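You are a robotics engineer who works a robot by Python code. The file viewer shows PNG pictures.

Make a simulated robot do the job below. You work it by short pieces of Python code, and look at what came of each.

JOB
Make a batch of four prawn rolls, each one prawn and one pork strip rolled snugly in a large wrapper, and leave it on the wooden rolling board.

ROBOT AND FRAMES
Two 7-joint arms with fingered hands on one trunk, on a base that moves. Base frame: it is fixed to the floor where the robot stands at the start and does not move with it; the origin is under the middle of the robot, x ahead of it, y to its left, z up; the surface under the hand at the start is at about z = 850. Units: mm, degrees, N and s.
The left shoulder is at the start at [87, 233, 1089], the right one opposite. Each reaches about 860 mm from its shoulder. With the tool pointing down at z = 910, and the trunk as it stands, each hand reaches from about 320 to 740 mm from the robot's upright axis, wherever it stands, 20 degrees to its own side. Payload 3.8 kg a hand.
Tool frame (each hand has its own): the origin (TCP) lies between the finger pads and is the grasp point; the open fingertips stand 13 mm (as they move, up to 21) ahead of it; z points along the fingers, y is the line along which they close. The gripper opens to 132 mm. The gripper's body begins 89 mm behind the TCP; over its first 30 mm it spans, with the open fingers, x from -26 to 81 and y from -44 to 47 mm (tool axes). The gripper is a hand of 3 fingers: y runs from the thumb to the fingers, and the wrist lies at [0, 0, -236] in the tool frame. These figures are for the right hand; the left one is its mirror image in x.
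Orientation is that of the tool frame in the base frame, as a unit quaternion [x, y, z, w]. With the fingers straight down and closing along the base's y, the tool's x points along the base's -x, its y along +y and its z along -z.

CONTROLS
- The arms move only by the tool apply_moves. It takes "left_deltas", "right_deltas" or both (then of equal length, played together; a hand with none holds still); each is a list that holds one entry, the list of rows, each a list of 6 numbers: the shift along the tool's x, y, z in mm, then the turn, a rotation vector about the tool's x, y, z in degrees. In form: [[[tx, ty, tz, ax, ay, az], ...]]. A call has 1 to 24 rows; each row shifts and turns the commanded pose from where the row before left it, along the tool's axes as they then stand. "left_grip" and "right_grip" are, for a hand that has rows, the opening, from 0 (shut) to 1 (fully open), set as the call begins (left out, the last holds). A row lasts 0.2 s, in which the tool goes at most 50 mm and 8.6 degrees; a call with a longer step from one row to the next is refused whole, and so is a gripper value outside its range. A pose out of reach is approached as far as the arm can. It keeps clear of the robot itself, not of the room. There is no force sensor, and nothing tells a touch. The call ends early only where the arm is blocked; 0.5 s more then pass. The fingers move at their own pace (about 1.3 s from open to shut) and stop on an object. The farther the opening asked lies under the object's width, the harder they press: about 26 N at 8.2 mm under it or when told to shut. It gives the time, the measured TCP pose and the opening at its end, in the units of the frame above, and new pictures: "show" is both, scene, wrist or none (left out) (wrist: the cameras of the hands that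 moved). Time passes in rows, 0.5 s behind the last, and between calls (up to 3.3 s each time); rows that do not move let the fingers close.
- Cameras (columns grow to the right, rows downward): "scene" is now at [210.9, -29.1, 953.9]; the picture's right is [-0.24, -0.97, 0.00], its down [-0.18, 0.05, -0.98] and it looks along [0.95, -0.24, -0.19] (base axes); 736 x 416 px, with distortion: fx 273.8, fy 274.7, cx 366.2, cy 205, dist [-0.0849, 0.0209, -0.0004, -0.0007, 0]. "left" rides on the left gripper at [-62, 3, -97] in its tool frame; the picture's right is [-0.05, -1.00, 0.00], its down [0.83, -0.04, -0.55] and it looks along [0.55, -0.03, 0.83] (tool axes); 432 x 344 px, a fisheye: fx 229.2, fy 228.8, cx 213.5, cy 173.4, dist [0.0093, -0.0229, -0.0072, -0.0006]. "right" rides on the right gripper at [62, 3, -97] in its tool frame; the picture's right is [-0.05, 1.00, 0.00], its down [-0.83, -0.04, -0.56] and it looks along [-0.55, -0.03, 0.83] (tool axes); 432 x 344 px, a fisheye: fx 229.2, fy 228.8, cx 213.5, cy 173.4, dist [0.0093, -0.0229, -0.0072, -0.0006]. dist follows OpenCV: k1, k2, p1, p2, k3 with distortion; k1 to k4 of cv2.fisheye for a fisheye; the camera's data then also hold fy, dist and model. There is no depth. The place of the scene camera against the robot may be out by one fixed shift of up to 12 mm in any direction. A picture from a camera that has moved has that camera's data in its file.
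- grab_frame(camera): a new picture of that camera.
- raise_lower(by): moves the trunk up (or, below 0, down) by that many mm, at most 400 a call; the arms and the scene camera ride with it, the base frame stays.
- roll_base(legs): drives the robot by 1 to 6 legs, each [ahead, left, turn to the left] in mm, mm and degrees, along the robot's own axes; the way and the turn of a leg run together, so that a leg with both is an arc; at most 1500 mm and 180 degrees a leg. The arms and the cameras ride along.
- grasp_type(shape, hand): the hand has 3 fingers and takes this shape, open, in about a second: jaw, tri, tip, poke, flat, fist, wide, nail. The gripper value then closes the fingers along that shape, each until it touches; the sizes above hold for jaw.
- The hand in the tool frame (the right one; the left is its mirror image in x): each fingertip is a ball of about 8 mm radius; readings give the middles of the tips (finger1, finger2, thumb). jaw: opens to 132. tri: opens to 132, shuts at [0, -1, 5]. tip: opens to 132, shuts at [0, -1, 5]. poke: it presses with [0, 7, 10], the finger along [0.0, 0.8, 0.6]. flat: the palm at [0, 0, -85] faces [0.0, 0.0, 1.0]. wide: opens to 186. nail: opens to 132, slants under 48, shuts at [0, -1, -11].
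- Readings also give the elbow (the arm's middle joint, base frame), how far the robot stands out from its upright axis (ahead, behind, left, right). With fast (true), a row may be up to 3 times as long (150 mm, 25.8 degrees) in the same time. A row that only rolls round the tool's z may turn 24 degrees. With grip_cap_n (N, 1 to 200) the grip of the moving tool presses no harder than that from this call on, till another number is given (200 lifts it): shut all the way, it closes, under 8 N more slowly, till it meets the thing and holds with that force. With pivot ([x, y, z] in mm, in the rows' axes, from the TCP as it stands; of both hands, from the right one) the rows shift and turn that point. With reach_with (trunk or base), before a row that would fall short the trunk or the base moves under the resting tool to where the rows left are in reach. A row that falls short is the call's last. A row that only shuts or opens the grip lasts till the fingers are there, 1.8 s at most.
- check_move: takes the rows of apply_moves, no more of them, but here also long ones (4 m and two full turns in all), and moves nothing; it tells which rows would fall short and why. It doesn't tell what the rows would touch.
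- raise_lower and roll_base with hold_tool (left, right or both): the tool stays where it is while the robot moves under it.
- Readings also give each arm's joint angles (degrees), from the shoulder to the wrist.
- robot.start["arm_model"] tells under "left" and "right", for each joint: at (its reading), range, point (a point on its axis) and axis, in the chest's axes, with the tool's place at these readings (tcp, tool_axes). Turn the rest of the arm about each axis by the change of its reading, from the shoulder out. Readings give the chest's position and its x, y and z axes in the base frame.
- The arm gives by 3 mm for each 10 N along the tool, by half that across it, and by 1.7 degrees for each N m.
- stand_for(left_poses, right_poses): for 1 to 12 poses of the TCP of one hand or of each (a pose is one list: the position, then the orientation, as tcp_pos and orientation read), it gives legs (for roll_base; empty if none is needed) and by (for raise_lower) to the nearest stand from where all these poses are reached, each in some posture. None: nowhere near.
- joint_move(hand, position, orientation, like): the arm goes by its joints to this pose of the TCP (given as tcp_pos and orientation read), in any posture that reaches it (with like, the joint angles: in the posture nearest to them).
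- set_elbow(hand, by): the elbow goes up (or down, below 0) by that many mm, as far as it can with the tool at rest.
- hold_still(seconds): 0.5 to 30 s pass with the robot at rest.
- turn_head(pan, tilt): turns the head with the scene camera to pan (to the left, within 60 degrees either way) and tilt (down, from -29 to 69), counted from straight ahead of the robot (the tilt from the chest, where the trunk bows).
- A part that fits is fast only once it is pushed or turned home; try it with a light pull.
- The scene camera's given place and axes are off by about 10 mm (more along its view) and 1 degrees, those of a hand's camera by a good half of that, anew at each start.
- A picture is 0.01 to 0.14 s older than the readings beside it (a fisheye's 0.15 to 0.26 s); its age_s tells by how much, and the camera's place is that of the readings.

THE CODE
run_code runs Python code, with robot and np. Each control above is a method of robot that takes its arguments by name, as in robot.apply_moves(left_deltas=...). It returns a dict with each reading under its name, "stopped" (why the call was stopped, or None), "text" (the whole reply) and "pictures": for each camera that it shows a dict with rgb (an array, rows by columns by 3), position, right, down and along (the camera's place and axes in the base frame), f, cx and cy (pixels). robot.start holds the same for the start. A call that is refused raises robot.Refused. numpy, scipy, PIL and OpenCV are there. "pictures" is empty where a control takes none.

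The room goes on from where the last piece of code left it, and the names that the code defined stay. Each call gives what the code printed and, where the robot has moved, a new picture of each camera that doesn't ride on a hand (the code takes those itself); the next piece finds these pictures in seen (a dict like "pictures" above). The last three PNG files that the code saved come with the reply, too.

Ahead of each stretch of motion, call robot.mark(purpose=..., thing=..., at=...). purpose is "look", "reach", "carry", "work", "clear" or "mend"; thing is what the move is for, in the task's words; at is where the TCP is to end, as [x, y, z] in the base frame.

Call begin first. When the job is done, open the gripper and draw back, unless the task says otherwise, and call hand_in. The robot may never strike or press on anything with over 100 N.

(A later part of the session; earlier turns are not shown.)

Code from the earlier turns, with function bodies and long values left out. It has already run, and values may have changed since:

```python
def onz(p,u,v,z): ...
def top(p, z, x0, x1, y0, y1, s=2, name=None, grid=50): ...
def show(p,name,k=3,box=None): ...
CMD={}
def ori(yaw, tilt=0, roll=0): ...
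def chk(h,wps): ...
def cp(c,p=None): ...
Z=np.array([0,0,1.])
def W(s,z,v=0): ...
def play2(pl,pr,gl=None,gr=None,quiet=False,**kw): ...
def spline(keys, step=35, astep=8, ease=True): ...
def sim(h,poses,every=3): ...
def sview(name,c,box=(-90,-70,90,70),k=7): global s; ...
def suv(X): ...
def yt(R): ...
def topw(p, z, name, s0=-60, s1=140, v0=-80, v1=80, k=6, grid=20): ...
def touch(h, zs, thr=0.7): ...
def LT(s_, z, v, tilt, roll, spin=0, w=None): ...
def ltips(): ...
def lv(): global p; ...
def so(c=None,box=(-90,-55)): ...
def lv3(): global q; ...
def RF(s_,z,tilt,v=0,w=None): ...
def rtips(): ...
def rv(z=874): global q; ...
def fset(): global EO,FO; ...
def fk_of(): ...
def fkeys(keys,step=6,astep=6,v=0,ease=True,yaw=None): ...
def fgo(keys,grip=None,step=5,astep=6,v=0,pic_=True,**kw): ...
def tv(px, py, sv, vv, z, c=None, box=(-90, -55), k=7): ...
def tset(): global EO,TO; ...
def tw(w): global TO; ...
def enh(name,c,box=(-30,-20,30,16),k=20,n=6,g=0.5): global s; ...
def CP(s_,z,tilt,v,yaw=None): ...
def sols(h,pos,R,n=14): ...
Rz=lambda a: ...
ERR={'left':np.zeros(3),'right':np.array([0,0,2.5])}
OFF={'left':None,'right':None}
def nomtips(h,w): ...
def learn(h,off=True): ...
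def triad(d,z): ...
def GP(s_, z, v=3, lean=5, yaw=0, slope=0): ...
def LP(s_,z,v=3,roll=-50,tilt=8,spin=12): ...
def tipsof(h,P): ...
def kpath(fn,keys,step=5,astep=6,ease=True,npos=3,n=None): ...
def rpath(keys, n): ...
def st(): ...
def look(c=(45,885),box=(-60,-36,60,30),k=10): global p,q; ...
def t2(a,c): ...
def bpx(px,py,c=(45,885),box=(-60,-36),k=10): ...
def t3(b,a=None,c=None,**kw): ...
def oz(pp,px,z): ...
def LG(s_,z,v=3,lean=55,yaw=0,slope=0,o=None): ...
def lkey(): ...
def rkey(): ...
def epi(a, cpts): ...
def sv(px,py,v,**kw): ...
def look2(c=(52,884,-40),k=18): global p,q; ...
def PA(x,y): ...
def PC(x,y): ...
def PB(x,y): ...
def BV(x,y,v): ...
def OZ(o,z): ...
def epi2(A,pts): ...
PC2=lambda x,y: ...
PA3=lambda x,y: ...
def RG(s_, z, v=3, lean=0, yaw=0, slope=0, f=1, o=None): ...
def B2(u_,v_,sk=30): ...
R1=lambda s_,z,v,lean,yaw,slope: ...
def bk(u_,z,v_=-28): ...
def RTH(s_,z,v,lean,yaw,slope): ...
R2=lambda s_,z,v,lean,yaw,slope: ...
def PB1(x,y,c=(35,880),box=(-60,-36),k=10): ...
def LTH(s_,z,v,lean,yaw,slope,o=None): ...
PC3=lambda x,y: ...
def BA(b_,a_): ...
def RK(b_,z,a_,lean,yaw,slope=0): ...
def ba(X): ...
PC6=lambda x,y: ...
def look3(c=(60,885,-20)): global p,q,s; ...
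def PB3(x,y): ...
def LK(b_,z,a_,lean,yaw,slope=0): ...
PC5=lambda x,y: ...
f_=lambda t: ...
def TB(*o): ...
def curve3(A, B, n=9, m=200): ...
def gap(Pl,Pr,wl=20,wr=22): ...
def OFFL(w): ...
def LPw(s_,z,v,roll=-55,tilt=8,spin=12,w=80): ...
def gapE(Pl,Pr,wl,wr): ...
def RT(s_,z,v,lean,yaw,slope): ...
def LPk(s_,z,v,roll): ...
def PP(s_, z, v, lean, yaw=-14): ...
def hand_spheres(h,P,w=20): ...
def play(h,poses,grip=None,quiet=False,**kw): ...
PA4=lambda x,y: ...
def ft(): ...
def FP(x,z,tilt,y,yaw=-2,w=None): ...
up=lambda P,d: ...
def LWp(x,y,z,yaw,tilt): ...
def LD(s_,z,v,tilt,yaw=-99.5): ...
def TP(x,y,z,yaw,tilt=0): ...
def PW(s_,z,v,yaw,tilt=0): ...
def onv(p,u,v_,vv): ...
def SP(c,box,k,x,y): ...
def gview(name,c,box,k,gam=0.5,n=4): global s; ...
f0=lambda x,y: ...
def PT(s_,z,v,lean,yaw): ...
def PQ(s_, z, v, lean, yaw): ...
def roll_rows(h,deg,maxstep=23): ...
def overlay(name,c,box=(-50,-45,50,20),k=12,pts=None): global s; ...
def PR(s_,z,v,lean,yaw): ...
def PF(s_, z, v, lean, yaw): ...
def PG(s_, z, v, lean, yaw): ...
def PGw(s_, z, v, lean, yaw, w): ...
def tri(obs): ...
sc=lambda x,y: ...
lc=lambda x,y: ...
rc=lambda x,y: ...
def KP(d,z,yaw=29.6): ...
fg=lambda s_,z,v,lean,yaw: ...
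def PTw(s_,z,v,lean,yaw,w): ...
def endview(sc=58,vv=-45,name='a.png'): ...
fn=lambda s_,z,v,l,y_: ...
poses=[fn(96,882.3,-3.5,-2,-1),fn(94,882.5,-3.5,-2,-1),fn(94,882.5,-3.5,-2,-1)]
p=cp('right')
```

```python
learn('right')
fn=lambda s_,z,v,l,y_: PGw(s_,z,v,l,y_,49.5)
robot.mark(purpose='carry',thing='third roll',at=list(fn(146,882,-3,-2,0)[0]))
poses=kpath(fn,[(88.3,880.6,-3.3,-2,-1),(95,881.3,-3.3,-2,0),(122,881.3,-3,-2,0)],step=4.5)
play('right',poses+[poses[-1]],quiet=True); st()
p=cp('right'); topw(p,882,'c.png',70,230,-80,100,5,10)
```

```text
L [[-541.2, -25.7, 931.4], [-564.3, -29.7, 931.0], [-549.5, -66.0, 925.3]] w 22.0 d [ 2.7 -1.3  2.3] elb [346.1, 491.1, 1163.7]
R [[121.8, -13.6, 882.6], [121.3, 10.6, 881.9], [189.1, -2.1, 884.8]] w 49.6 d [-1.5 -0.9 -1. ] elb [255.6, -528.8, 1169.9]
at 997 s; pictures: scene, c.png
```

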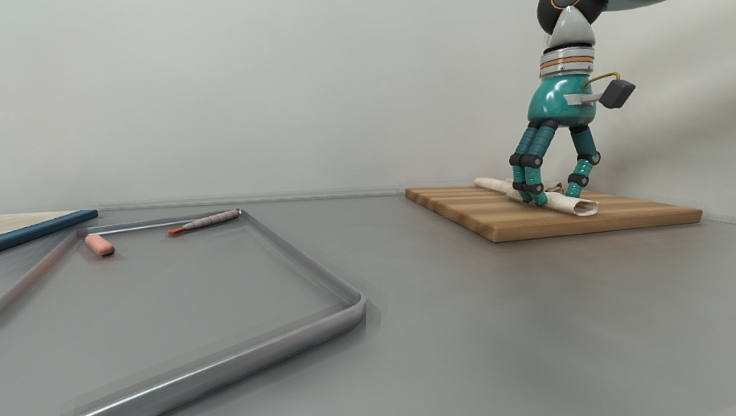

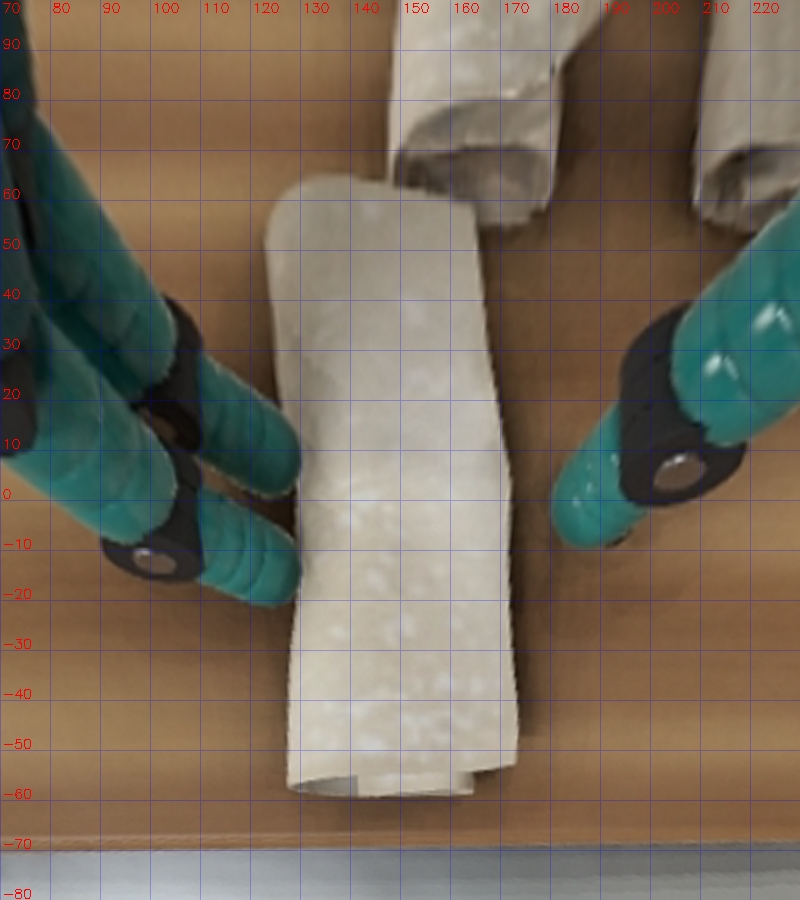

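```python
learn('right',False)
poses=kpath(fn,[(121.6,882,-1.5,-2,0),(147,881.5,-2,-3,0)],step=4.5)
play('right',poses,quiet=True); st()
p=cp('right'); topw(p,882,'a.png',90,250,-80,100,5,10)
robot.mark(purpose='clear',thing='third roll',at=list(W(172,945,60)))
poses=kpath(fn,[(147,881.5,-2,-3,0),(142.5,883,-2,-3,0),(141,895,-2,-3,0),(140,925,10,-2,0)],step=8)
play('right',poses+[poses[-1]],quiet=True); learn('right'); st()
p=cp('right'); topw(p,882,'c.png',90,280,-80,200,4,20)
sview('b.png',W(180,878,20),(-65,-40,55,30),9)
```

```text
L [[-541.2, -25.7, 931.4], [-564.3, -29.7, 931.0], [-549.5, -66.0, 925.3]] w 22.0 d [ 2.7 -1.3  2.3] elb [346.1, 491.1, 1163.7]
R [[146.5, -15.4, 882.5], [146.0, 8.8, 881.7], [213.8, -3.9, 885.8]] w 49.6 d [-0.2 -1.5 -1.3] elb [247.2, -531.4, 1166.8]
L [[-541.2, -25.7, 931.4], [-564.3, -29.7, 931.0], [-549.5, -66.0, 925.3]] w 22.0 d [ 2.7 -1.3  2.3] elb [346.1, 491.1, 1163.7]
R [[141.3, -2.4, 927.2], [140.8, 21.8, 926.4], [208.6, 9.2, 929.5]] w 49.6 d [-0.9  0.4 -2.6] elb [252.2, -529.0, 1177.1]
at 1001 s; pictures: scene, a.png, c.png, b.png
```

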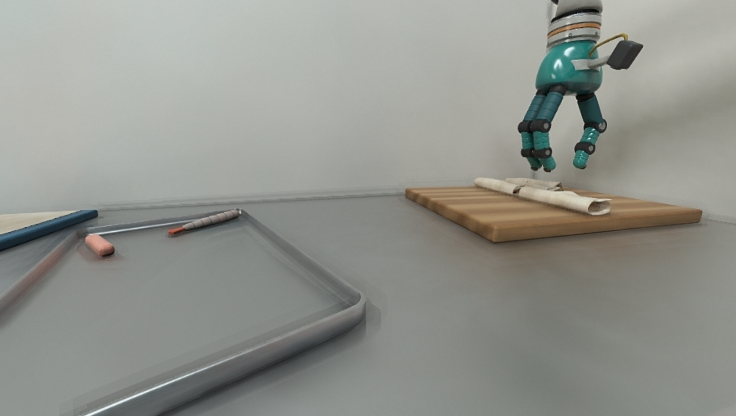

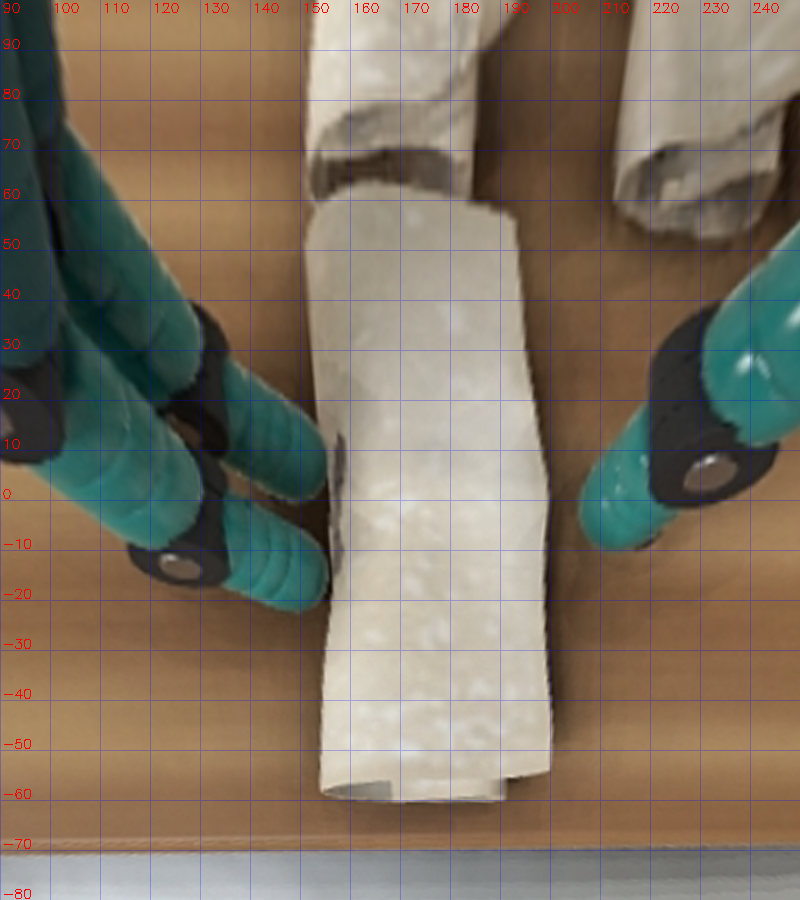

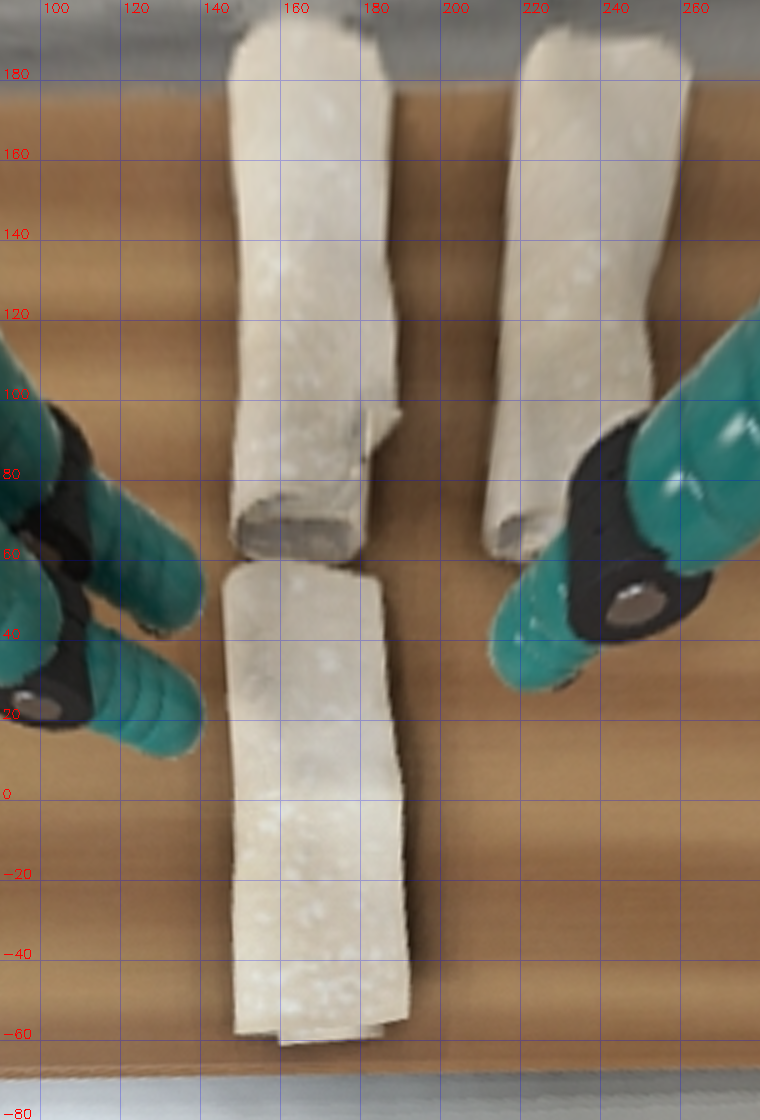

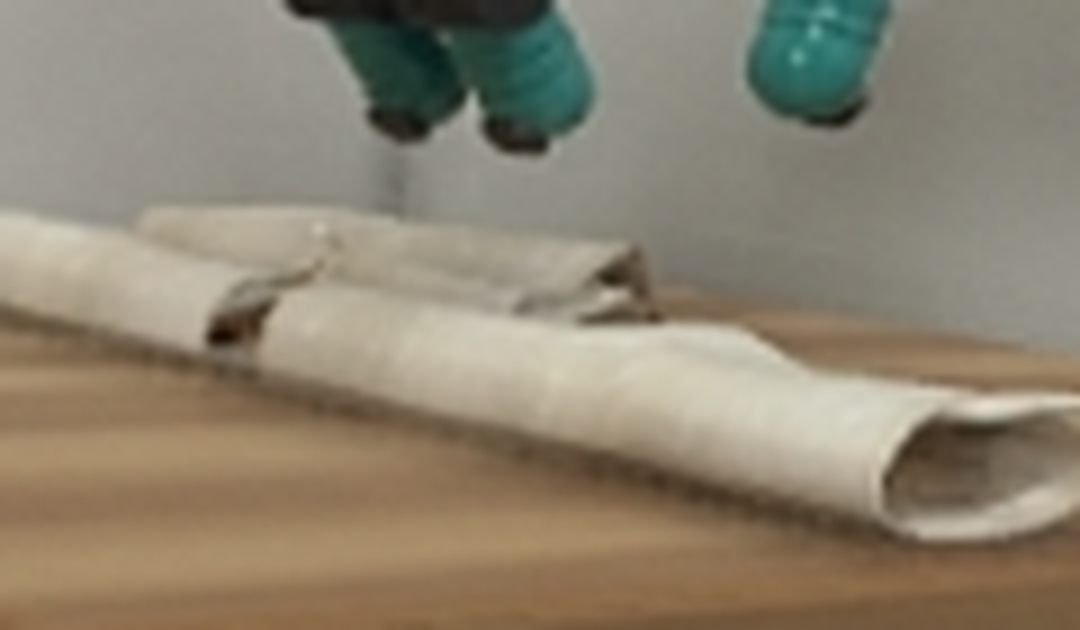

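```python
pl=cp('left'); show(pl,'a.png',2.2)
top(pl,861,600,800,190,370,4,'b.png',20)
ft(); print(CMD['left'][0], ERR['left'], OFF['left'])
```

```text
F [620.5 274.  931.2] dz 0.4 thumb [582.1 277.2 925.3] w 22.0 d [ 2.7 -1.3  2.3]
[604. 274. 935.] [4.  0.4 0.4] [[-11.8  19.7   6.5]
 [ 12.4  18.2   6.2]
 [  0.3 -19.6   4. ]]
at 1001 s; pictures: a.png, b.png
```

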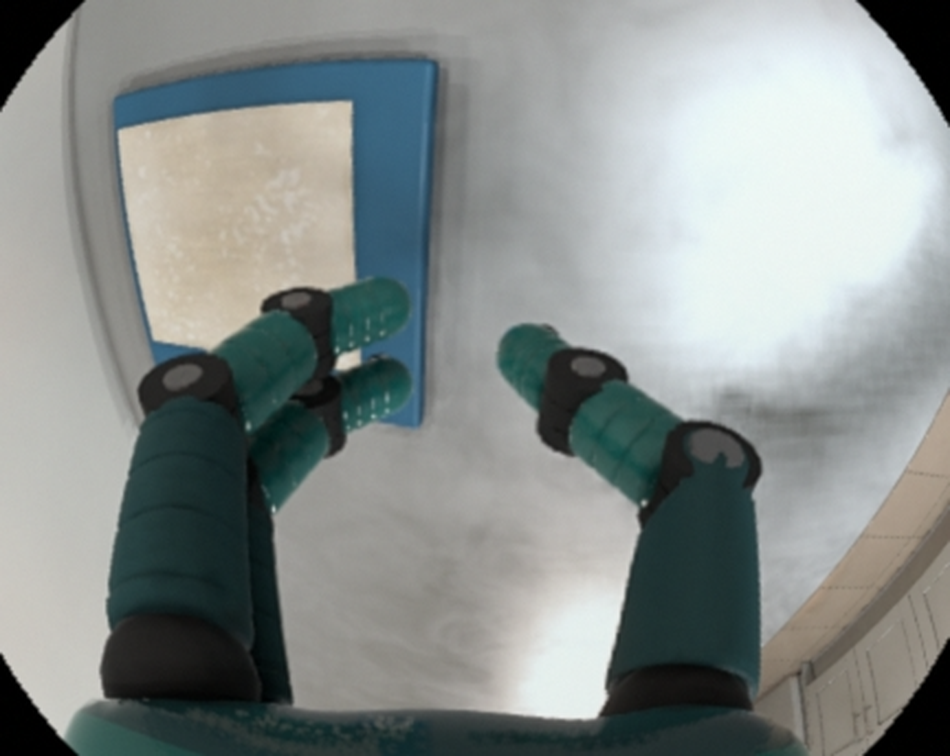

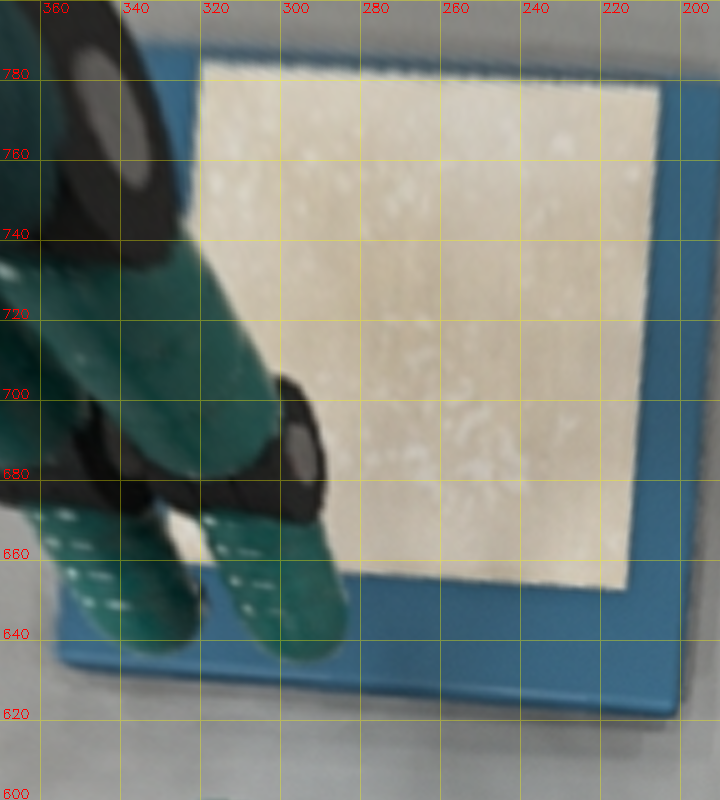

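```python
learn('left')
fl=lambda x,z,y,t,yw: FP(x,z,t,y,yw,w=46)
T,R=CMD['left']; F=T-ERR['left']+R.apply([0,8.3+23,5]); print(F)
pl_=kpath(fl,[(F[0],F[2],F[1],11,-4.5),(664,908,270,9,-3.5),(676,888,269,8,-3.5),(676.5,880,269,8,-3.5)],step=12)
T,R=CMD['right']; c=suv(T-ERR['right'])
pr_=kpath(lambda s_,z,v,l,y_:(W(s_,z,v)+ERR['right'],ori(80.5+y_,l)),[(c[0],c[2],c[1],-2,0),(174,945,60,-1,5),(172,947,118,0,10)],n=len(pl_))
robot.mark(purpose='reach',thing='fourth wrapper',at=list(fl(676.5,869.5,269,8,-3.5)[0]))
play2(pl_+[pl_[-1]],pr_,gl=46/132,gr=30/132,quiet=True); learn('left'); learn('right'); ft(); st()
pl=cp('left'); top(pl,861,590,790,190,370,4,'b.png',20)
sview('a.png',np.array([640,270,870]),(-70,-60,70,50),6)
```

```text
[632.9 272.8 933.8]
F [676.9 267.1 880.8] dz 0.2 thumb [614.2 271.5 873.1] w 46.3 d [2.2 0.2 1.4]
L [[-543.2, 30.2, 881.0], [-567.3, 27.9, 880.7], [-549.2, -33.4, 873.1]] w 46.3 d [2.2 0.2 1.4] elb [388.9, 466.1, 1140.8]
R [[151.3, 102.0, 942.1], [147.9, 125.3, 942.0], [196.3, 121.7, 942.4]] w 29.5 d [-0.4  0.4 -2.3] elb [344.6, -474.5, 1174.4]
at 1003 s; pictures: scene, b.png, a.png
```

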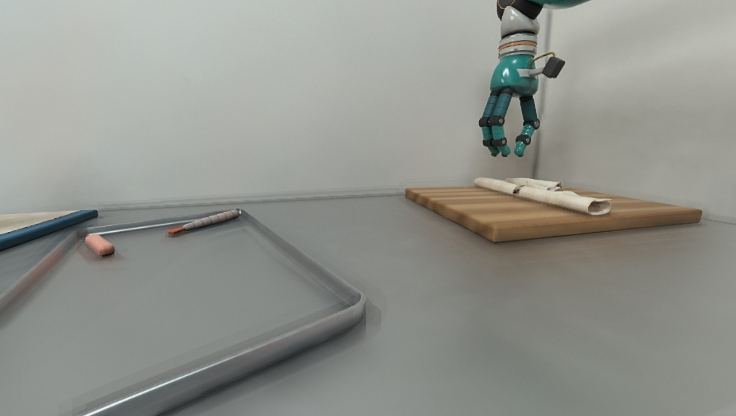

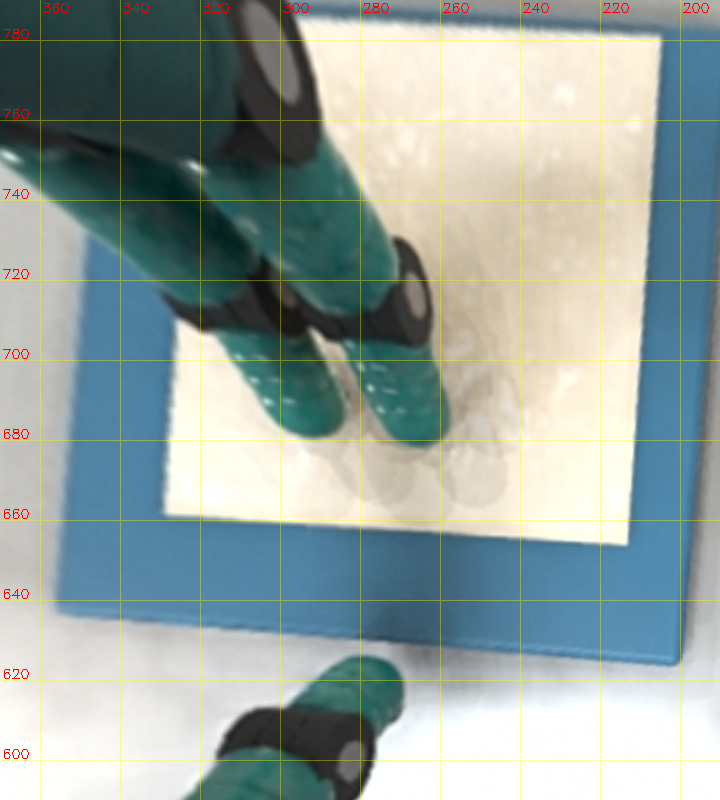

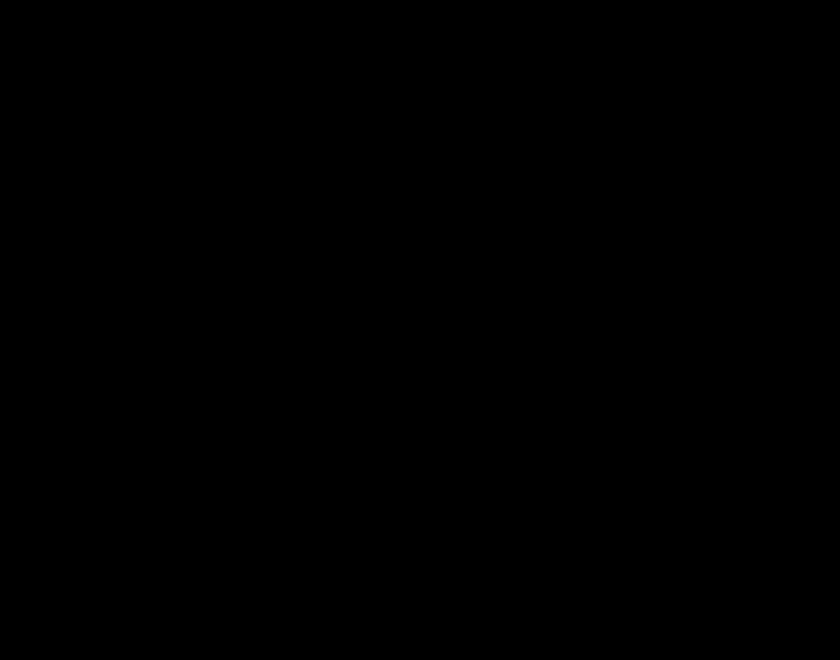

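```python
f2=lambda x,z,y,t,yw: FP(x,z,t,y,yw)
robot.mark(purpose='work',thing='fourth wrapper (draw it to the edge)',at=list(f2(640,869.5,273,7,-3.5)[0]))
poses=[f2(677,876,269.5,7.5,-3.5),f2(677,872,270.5,7,-3.5),f2(677,869.5,270.7,7,-3.5)]+kpath(f2,[(677,869.5,270.7,7,-3.5),(657,869.5,272,7,-3.5)],step=5)
play('left',poses,quiet=True); ft()
pl=cp('left'); top(pl,861,590,790,190,370,4,'b.png',20)
```

```text
F [660.3 272.3 872.3] dz 0.4 thumb [596.7 276.5 865. ] w 46.3 d [-0.2 -0.1 -1.1]
at 1005 s; pictures: scene, b.png
```

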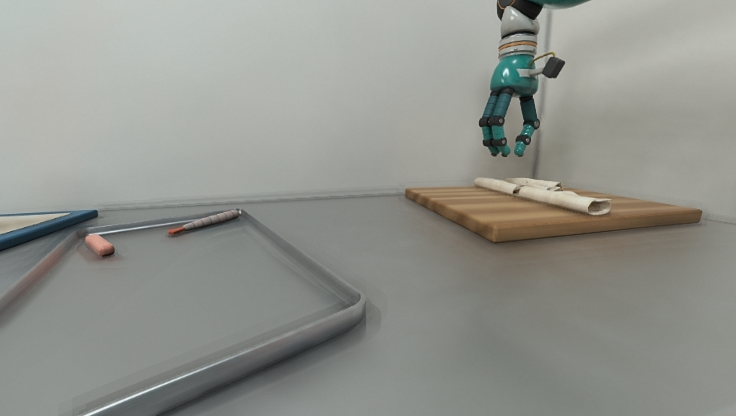

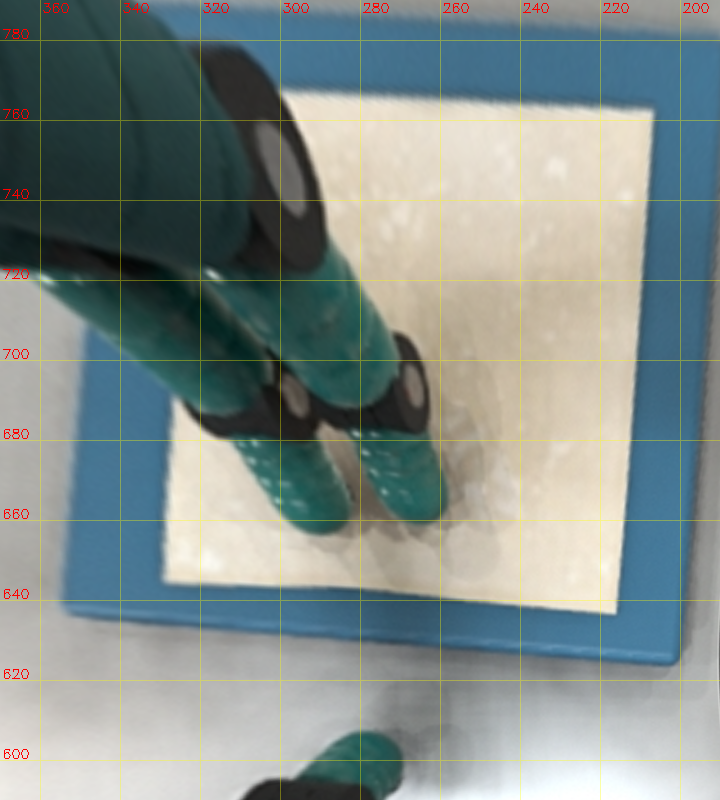

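```python
poses=kpath(f2,[(657,869.7,272,7,-3.5),(635.5,870.3,273.3,7,-3.5)],step=5)+[f2(635.3,873,273.3,7,-3.5),f2(635.3,876,273.3,7.5,-3.5)]
play('left',poses,quiet=True); learn('left',False); ft()
pl=cp('left'); top(pl,861,570,770,190,370,4,'a.png',20)
f3=lambda x,z,y,t,yw: FP(x,z,t,y,yw,w=17)
T,R=CMD['left']; F=T-ERR['left']+R.apply([0,8.3+8.5,5]); print(F)
poses=kpath(f3,[(F[0],F[2]+1,F[1],7.5,-3.5),(633,877,273,14,-3.5),(639,875.5,272.7,20.5,-3.5)],step=5,astep=4.5)
robot.mark(purpose='reach',thing='fourth wrapper',at=list(f3(638.5,872,272.7,20.5,-3.5)[0]))
play('left',poses+[poses[-1]],grip=17/132,quiet=True); learn('left'); ft()
pl=cp('left'); top(pl,861,570,770,190,370,4,'b.png',20); show(pl,'c.png',2.2)
```

```text
F [634.5 274.4 874.7] dz 0.1 thumb [572.5 278.7 867.4] w 45.8 d [ 2.3 -0.9  2.6]
[621.  275.6 872.9]
F [638.4 271.2 874.8] dz -0.0 thumb [607.6 273.4 864.4] w 16.2 d [2.1 0.3 3.1]
at 1009 s; pictures: scene, a.png, b.png, c.png
```

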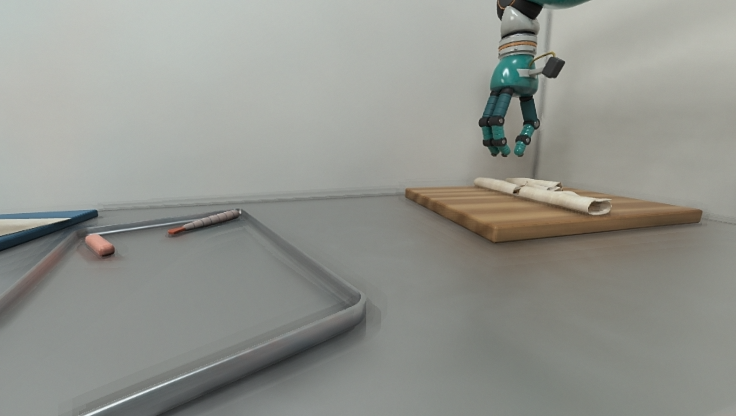

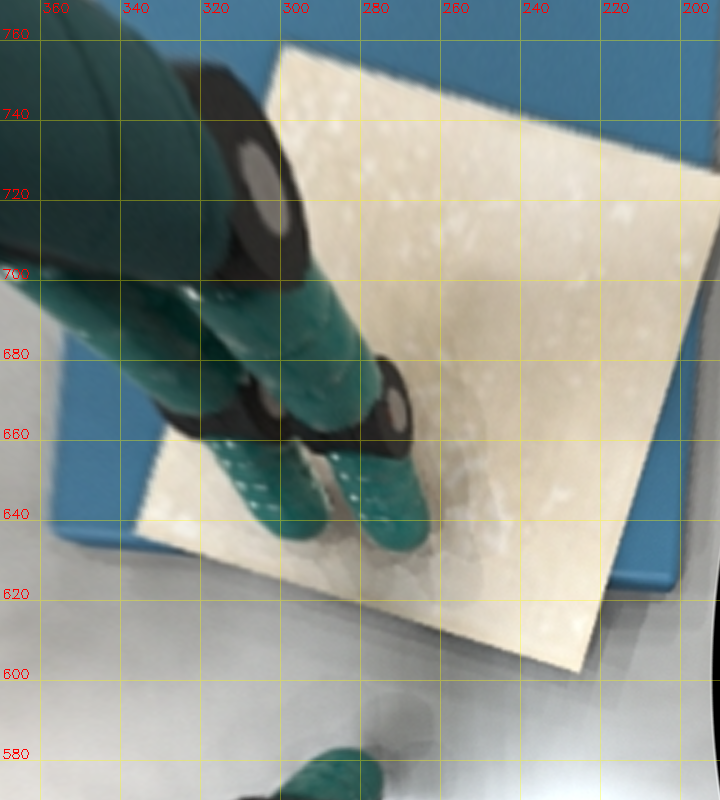

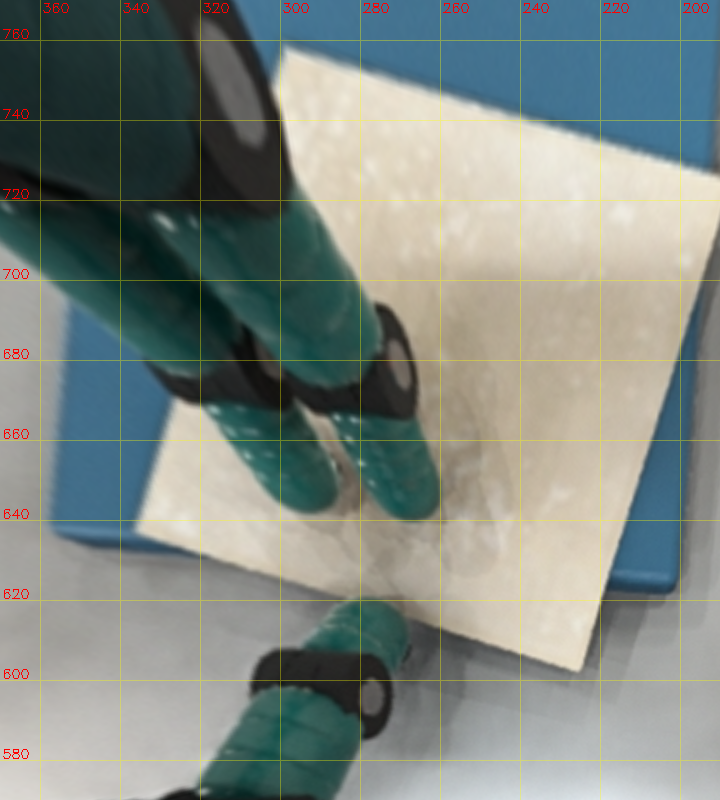

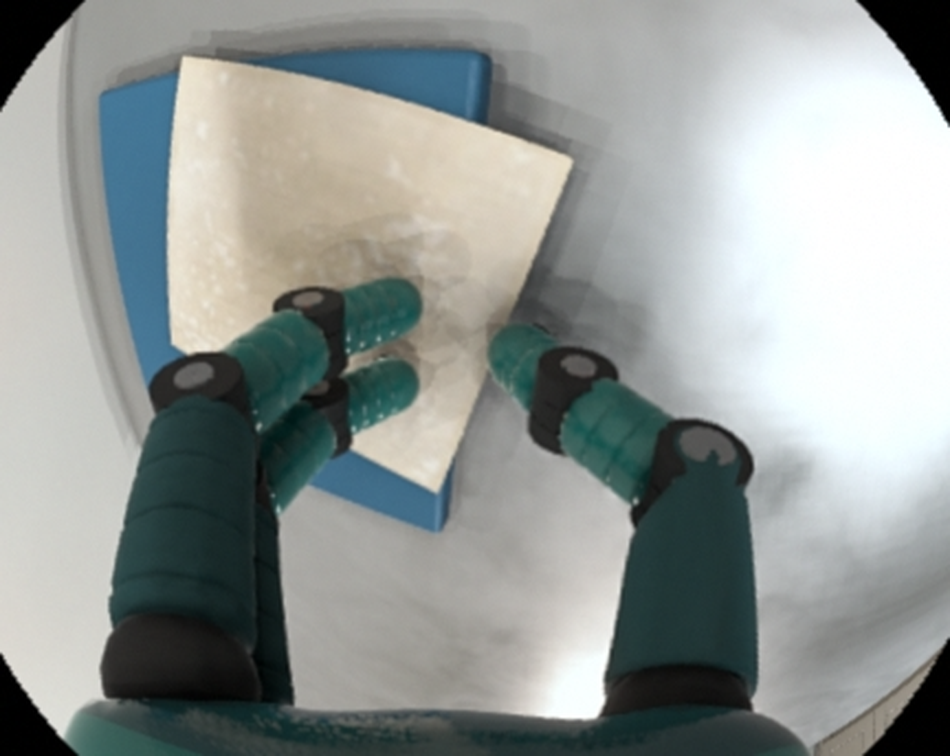

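```python
poses=[f2(*k) for k in [(638.4,875,272.3,20.5,-7.5),(638.4,874.5,273.7,20.5,-13),(638.4,872.8,274.6,20.5,-17),(638.4,870.9,274.6,20.5,-17)]]
play('left',poses+[poses[-1]],quiet=True); ft()
pl=cp('left'); show(pl,'a.png',4,(130,70,310,230))
p0,R0=CMD['left']
play('left',[(p0+Z*b,R0) for b in (0,0.7,1.5,2,2)],grip=0,grip_cap_n=6,quiet=True); ft()
pl=cp('left'); show(pl,'b.png',4,(130,70,310,230))
```

```text
F [639.5 276.5 872.5] dz -0.2 thumb [610.2 285.9 861.9] w 16.2 d [ 1.1 -1.6  1.6]
F [630.8 278.2 871.6] dz -0.2 thumb [621.8 281.2 869.2] w 0.3 d [ 1.2 -0.3 -0.3]
at 1012 s; pictures: scene, a.png, b.png
```

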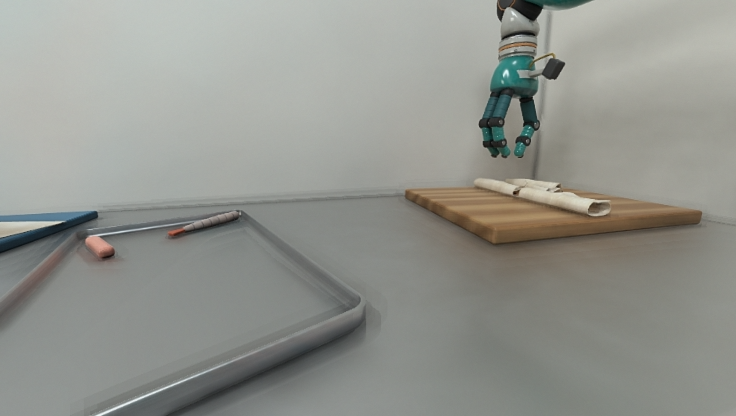

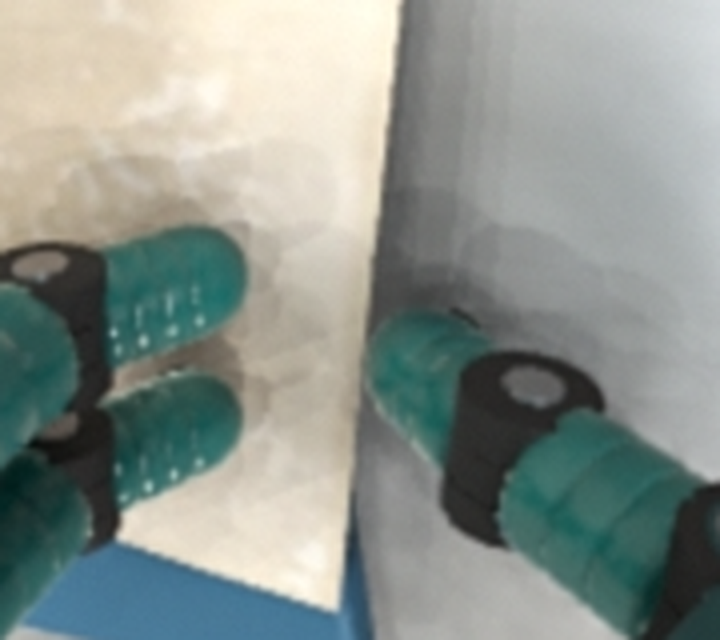

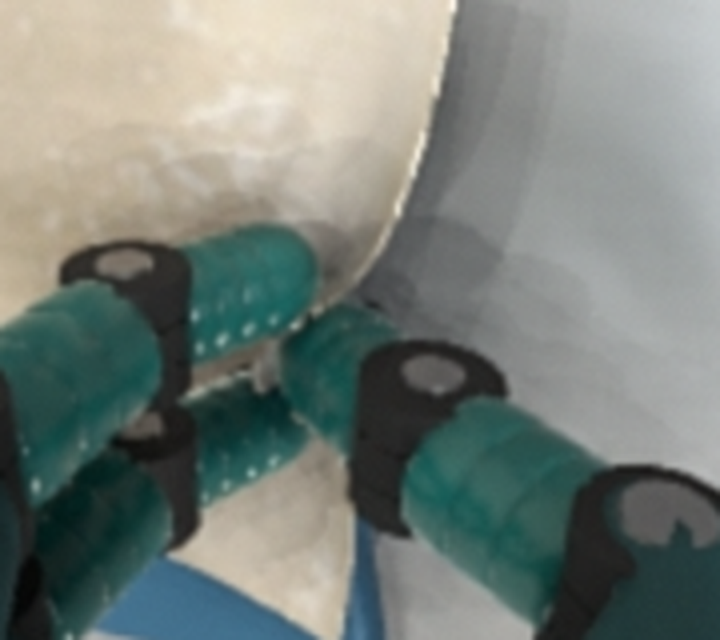

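```python
learn('left'); p0,R0=CMD['left']; print(p0)
robot.mark(purpose='carry',thing='fourth wrapper',at=list(LD(-4.5,884.8,12,2,-72)[0]))
keys=[(p0[0],p0[1],p0[2],-17,20.5),(p0[0]+1,p0[1],p0[2]+15,-17,20.5),(p0[0]+8,p0[1]-2,p0[2]+45,-17,20.5)]
play('left',kpath(LWp,keys,step=9),quiet=True); ft()
pl=cp('left'); show(pl,'a.png',2.2)
```

```text
[624.7 280.1 875. ]
F [638.2 274.3 914.5] dz -0.2 thumb [629.2 277.3 912.2] w 0.3 d [1.8 1.6 1.7]
at 1014 s; pictures: scene, a.png
```

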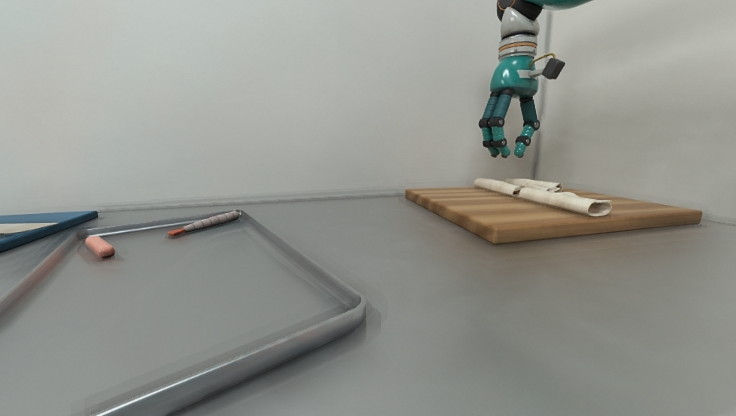

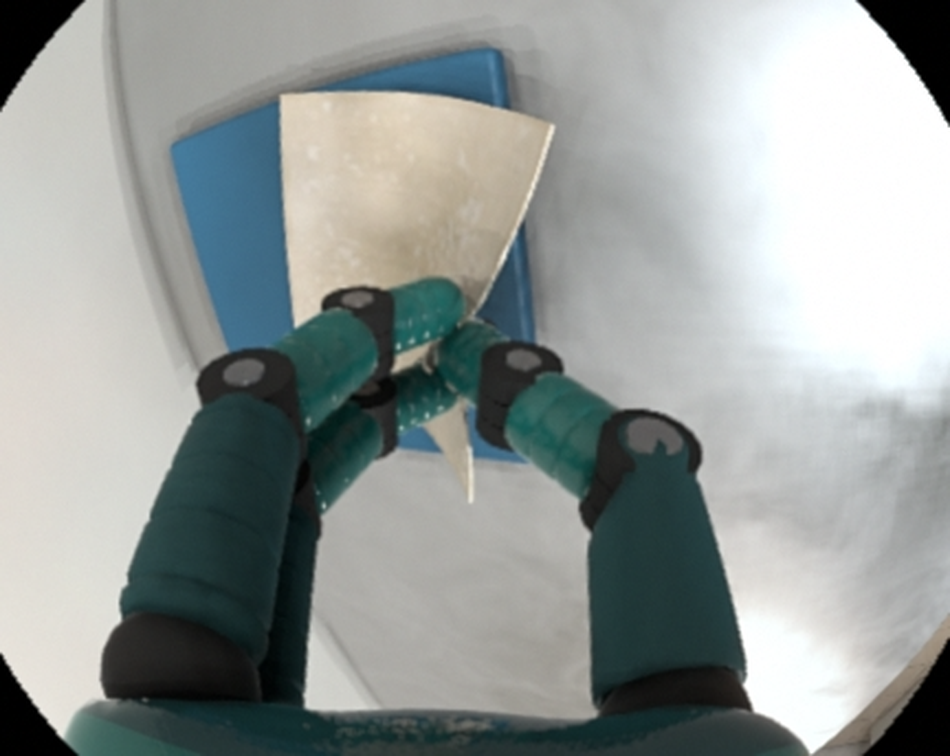

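```python
p0,R0=CMD['left']; e=LD(98,1008,12,35,-88)[0]
keys=[(p0[0],p0[1],p0[2],-17,20.5),(648,272,965,-17,20.5),(655,250,1015,-20,20),(640,130,1025,-37,20),(590,-130,1025,-72,29),(e[0],e[1],e[2],-88,35)]
poses=kpath(LWp,keys,step=34,astep=5.5); print(len(poses))
r=chk('left',poses[:24])
play('left',poses+[poses[-1]]*2,quiet=True); learn('left',False); st()
sview('a.png',W(90,945,12),(-90,-80,90,90),5)
p=cp('left'); show(p,'b.png',2.2)
p=cp('right'); show(p,'c.png',2.2)
```

```text
23
every row is in reach
left fingertips at the last pose, as now bent (base frame): [[539.0, -383.0, 1005.0], [563.0, -381.0, 1005.0], [550.0, -373.0, 1001.0]]
L [[106.1, -3.2, 1001.0], [100.9, 20.7, 1000.2], [96.8, 7.6, 996.7]] w 0.3 d [ 5.5 -1.9  4.7] elb [428.3, 34.1, 1140.1]
R [[151.6, 103.6, 942.1], [148.2, 126.8, 942.0], [196.6, 123.2, 942.4]] w 29.5 d [-1.8  1.  -2.3] elb [343.4, -472.2, 1175.7]
at 1020 s; pictures: scene, a.png, b.png, c.png
```

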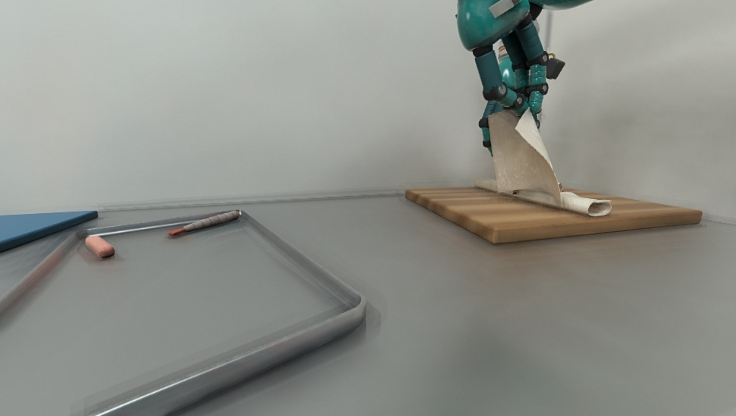

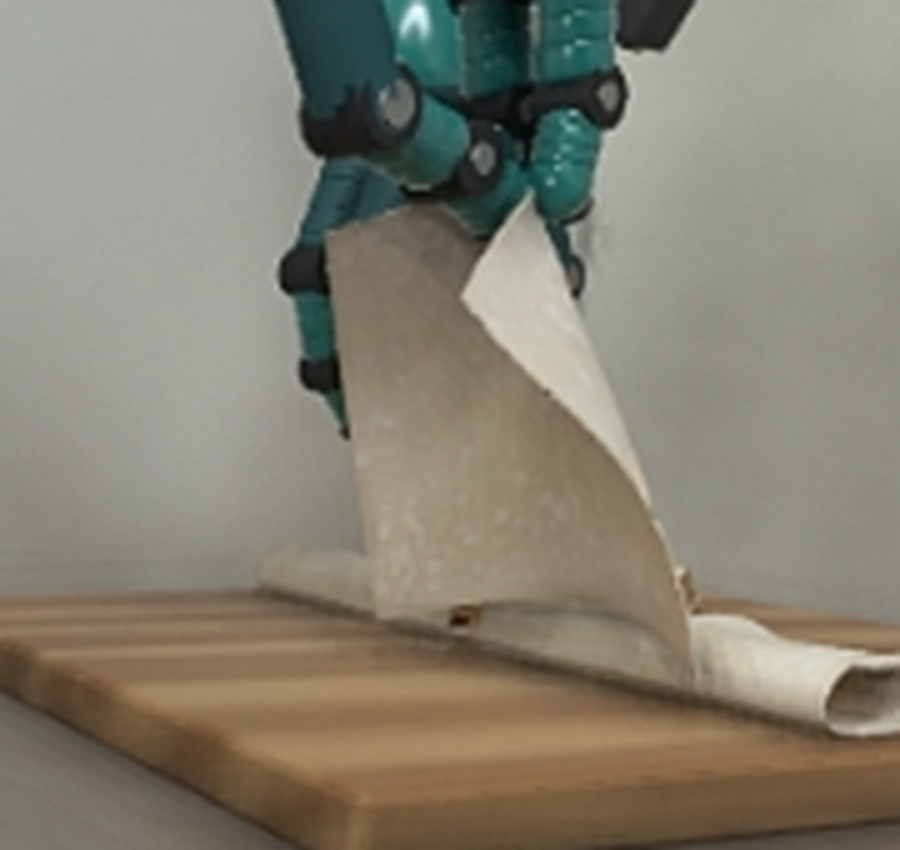

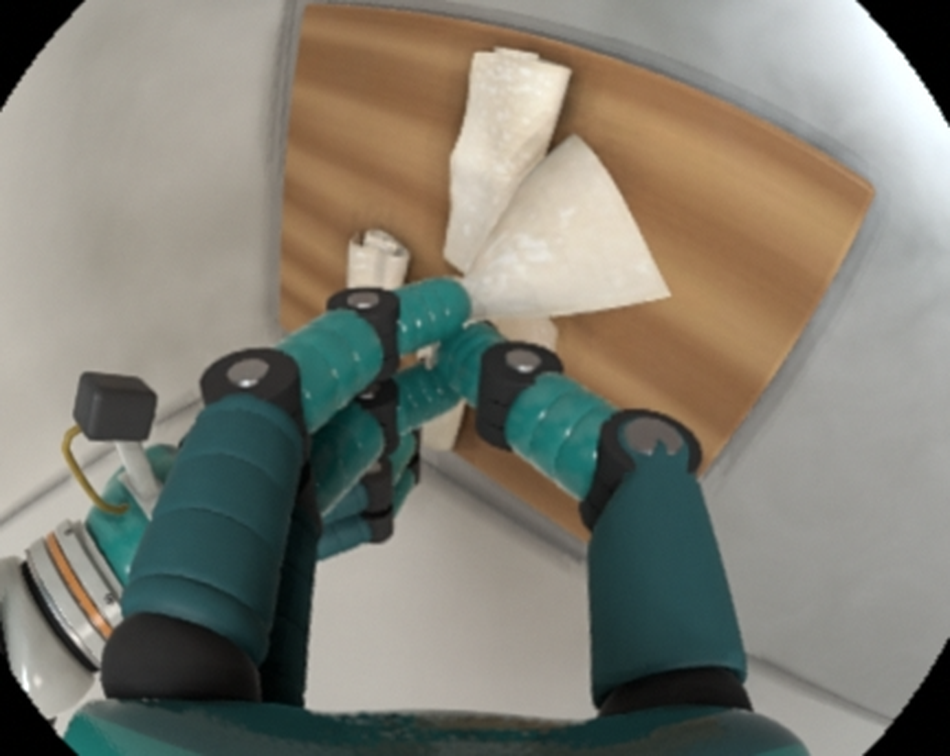

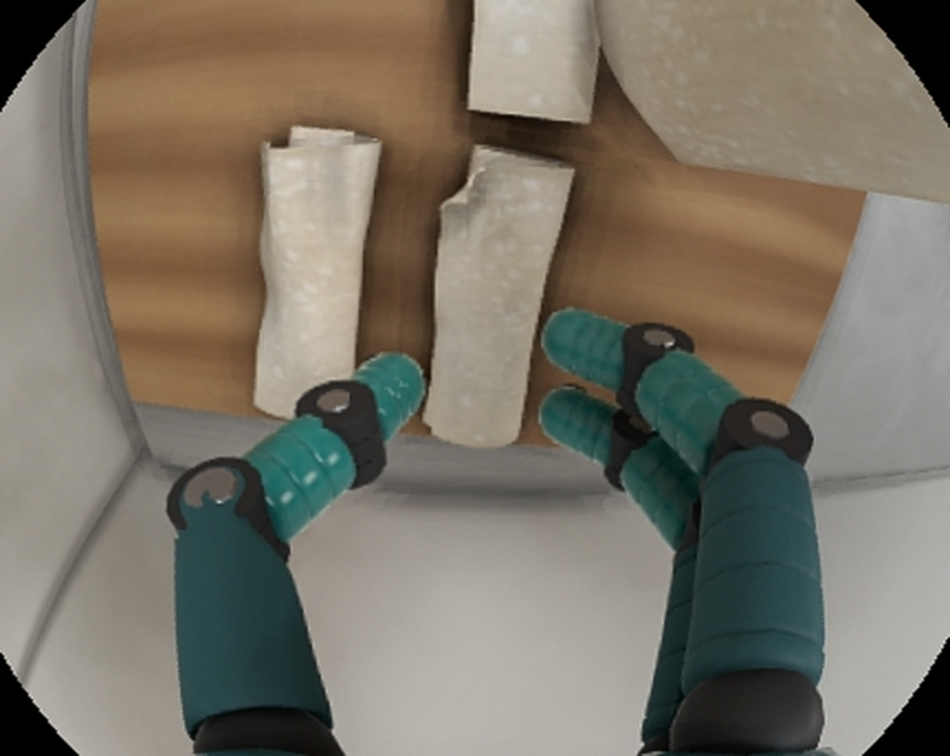

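```python
c_=W(90,945,12); box=(-90,-80,90,90)
pl=cp('left'); pr=cp('right')
print('near bottom',tri([SP(c_,box,5,695,682),(pl,577/2.2,135/2.2)]))
print('far bottom',tri([SP(c_,box,5,377,618),(pr,680/2.2,162/2.2)]))
print('near top',tri([SP(c_,box,5,462,297),(pl,669/2.2,295/2.2)]))
for x,y in [(605,70),(598,20),(640,120)]:
    print(suv(onz(pr,x/2.2,y/2.2,892)).round(0), suv(onz(pr,x/2.2,y/2.2,900)).round(0))
for x,y in [(545,160),(510,205),(480,255)]:
    print(suv(onz(pl,x/2.2,y/2.2,892)).round(0))
```

```text
near bottom [135.9 -31.1 877.9]
far bottom [110.5  61.4 879.7]
near top [ 63.7 -18.4 970.4]
[146.  37. 892.] [148.  38. 900.]
[150.  22. 892.] [152.  23. 900.]
[132.  50. 892.] [135.  50. 900.]
[141. -18. 892.]
[151.   8. 892.]
[159.  38. 892.]
at 1020 s; pictures: none, as the robot has not moved
```

```python
T,R=CMD['left']; c=suv(T-ERR['left']); print(c)
keys=[(c[0],c[2],c[1],35,-88),(86,1002,10,35,-99),(79,989,10,35,-102),(58,969,10,34,-102),(38,948,10,31,-101)]
poses=kpath(LD,keys,step=10,astep=4)
r=chk('left',poses)
play('left',poses+[poses[-1]],quiet=True); learn('left',False); st()
sview('a.png',W(70,905,12),(-90,-70,100,60),5)
pl=cp('left'); topw(pl,869,'b.png',-20,180,-90,100,4,20)
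```

```text
[  97.2    7.5 1003. ]
every row is in reach
left fingertips at the last pose, as now bent (base frame): [[550.0, -320.0, 949.0], [573.0, -325.0, 949.0], [563.0, -315.0, 946.0]]
L [[45.3, 0.3, 949.1], [45.7, 24.7, 948.4], [38.5, 12.9, 945.3]] w 0.3 d [ 3.  -0.2  1.1] elb [455.9, 70.7, 1111.2]
R [[151.7, 103.6, 942.1], [148.3, 126.9, 942.0], [196.7, 123.2, 942.4]] w 29.5 d [-1.8  1.1 -2.3] elb [343.4, -472.2, 1175.7]
at 1023 s; pictures: scene, a.png, b.png
```

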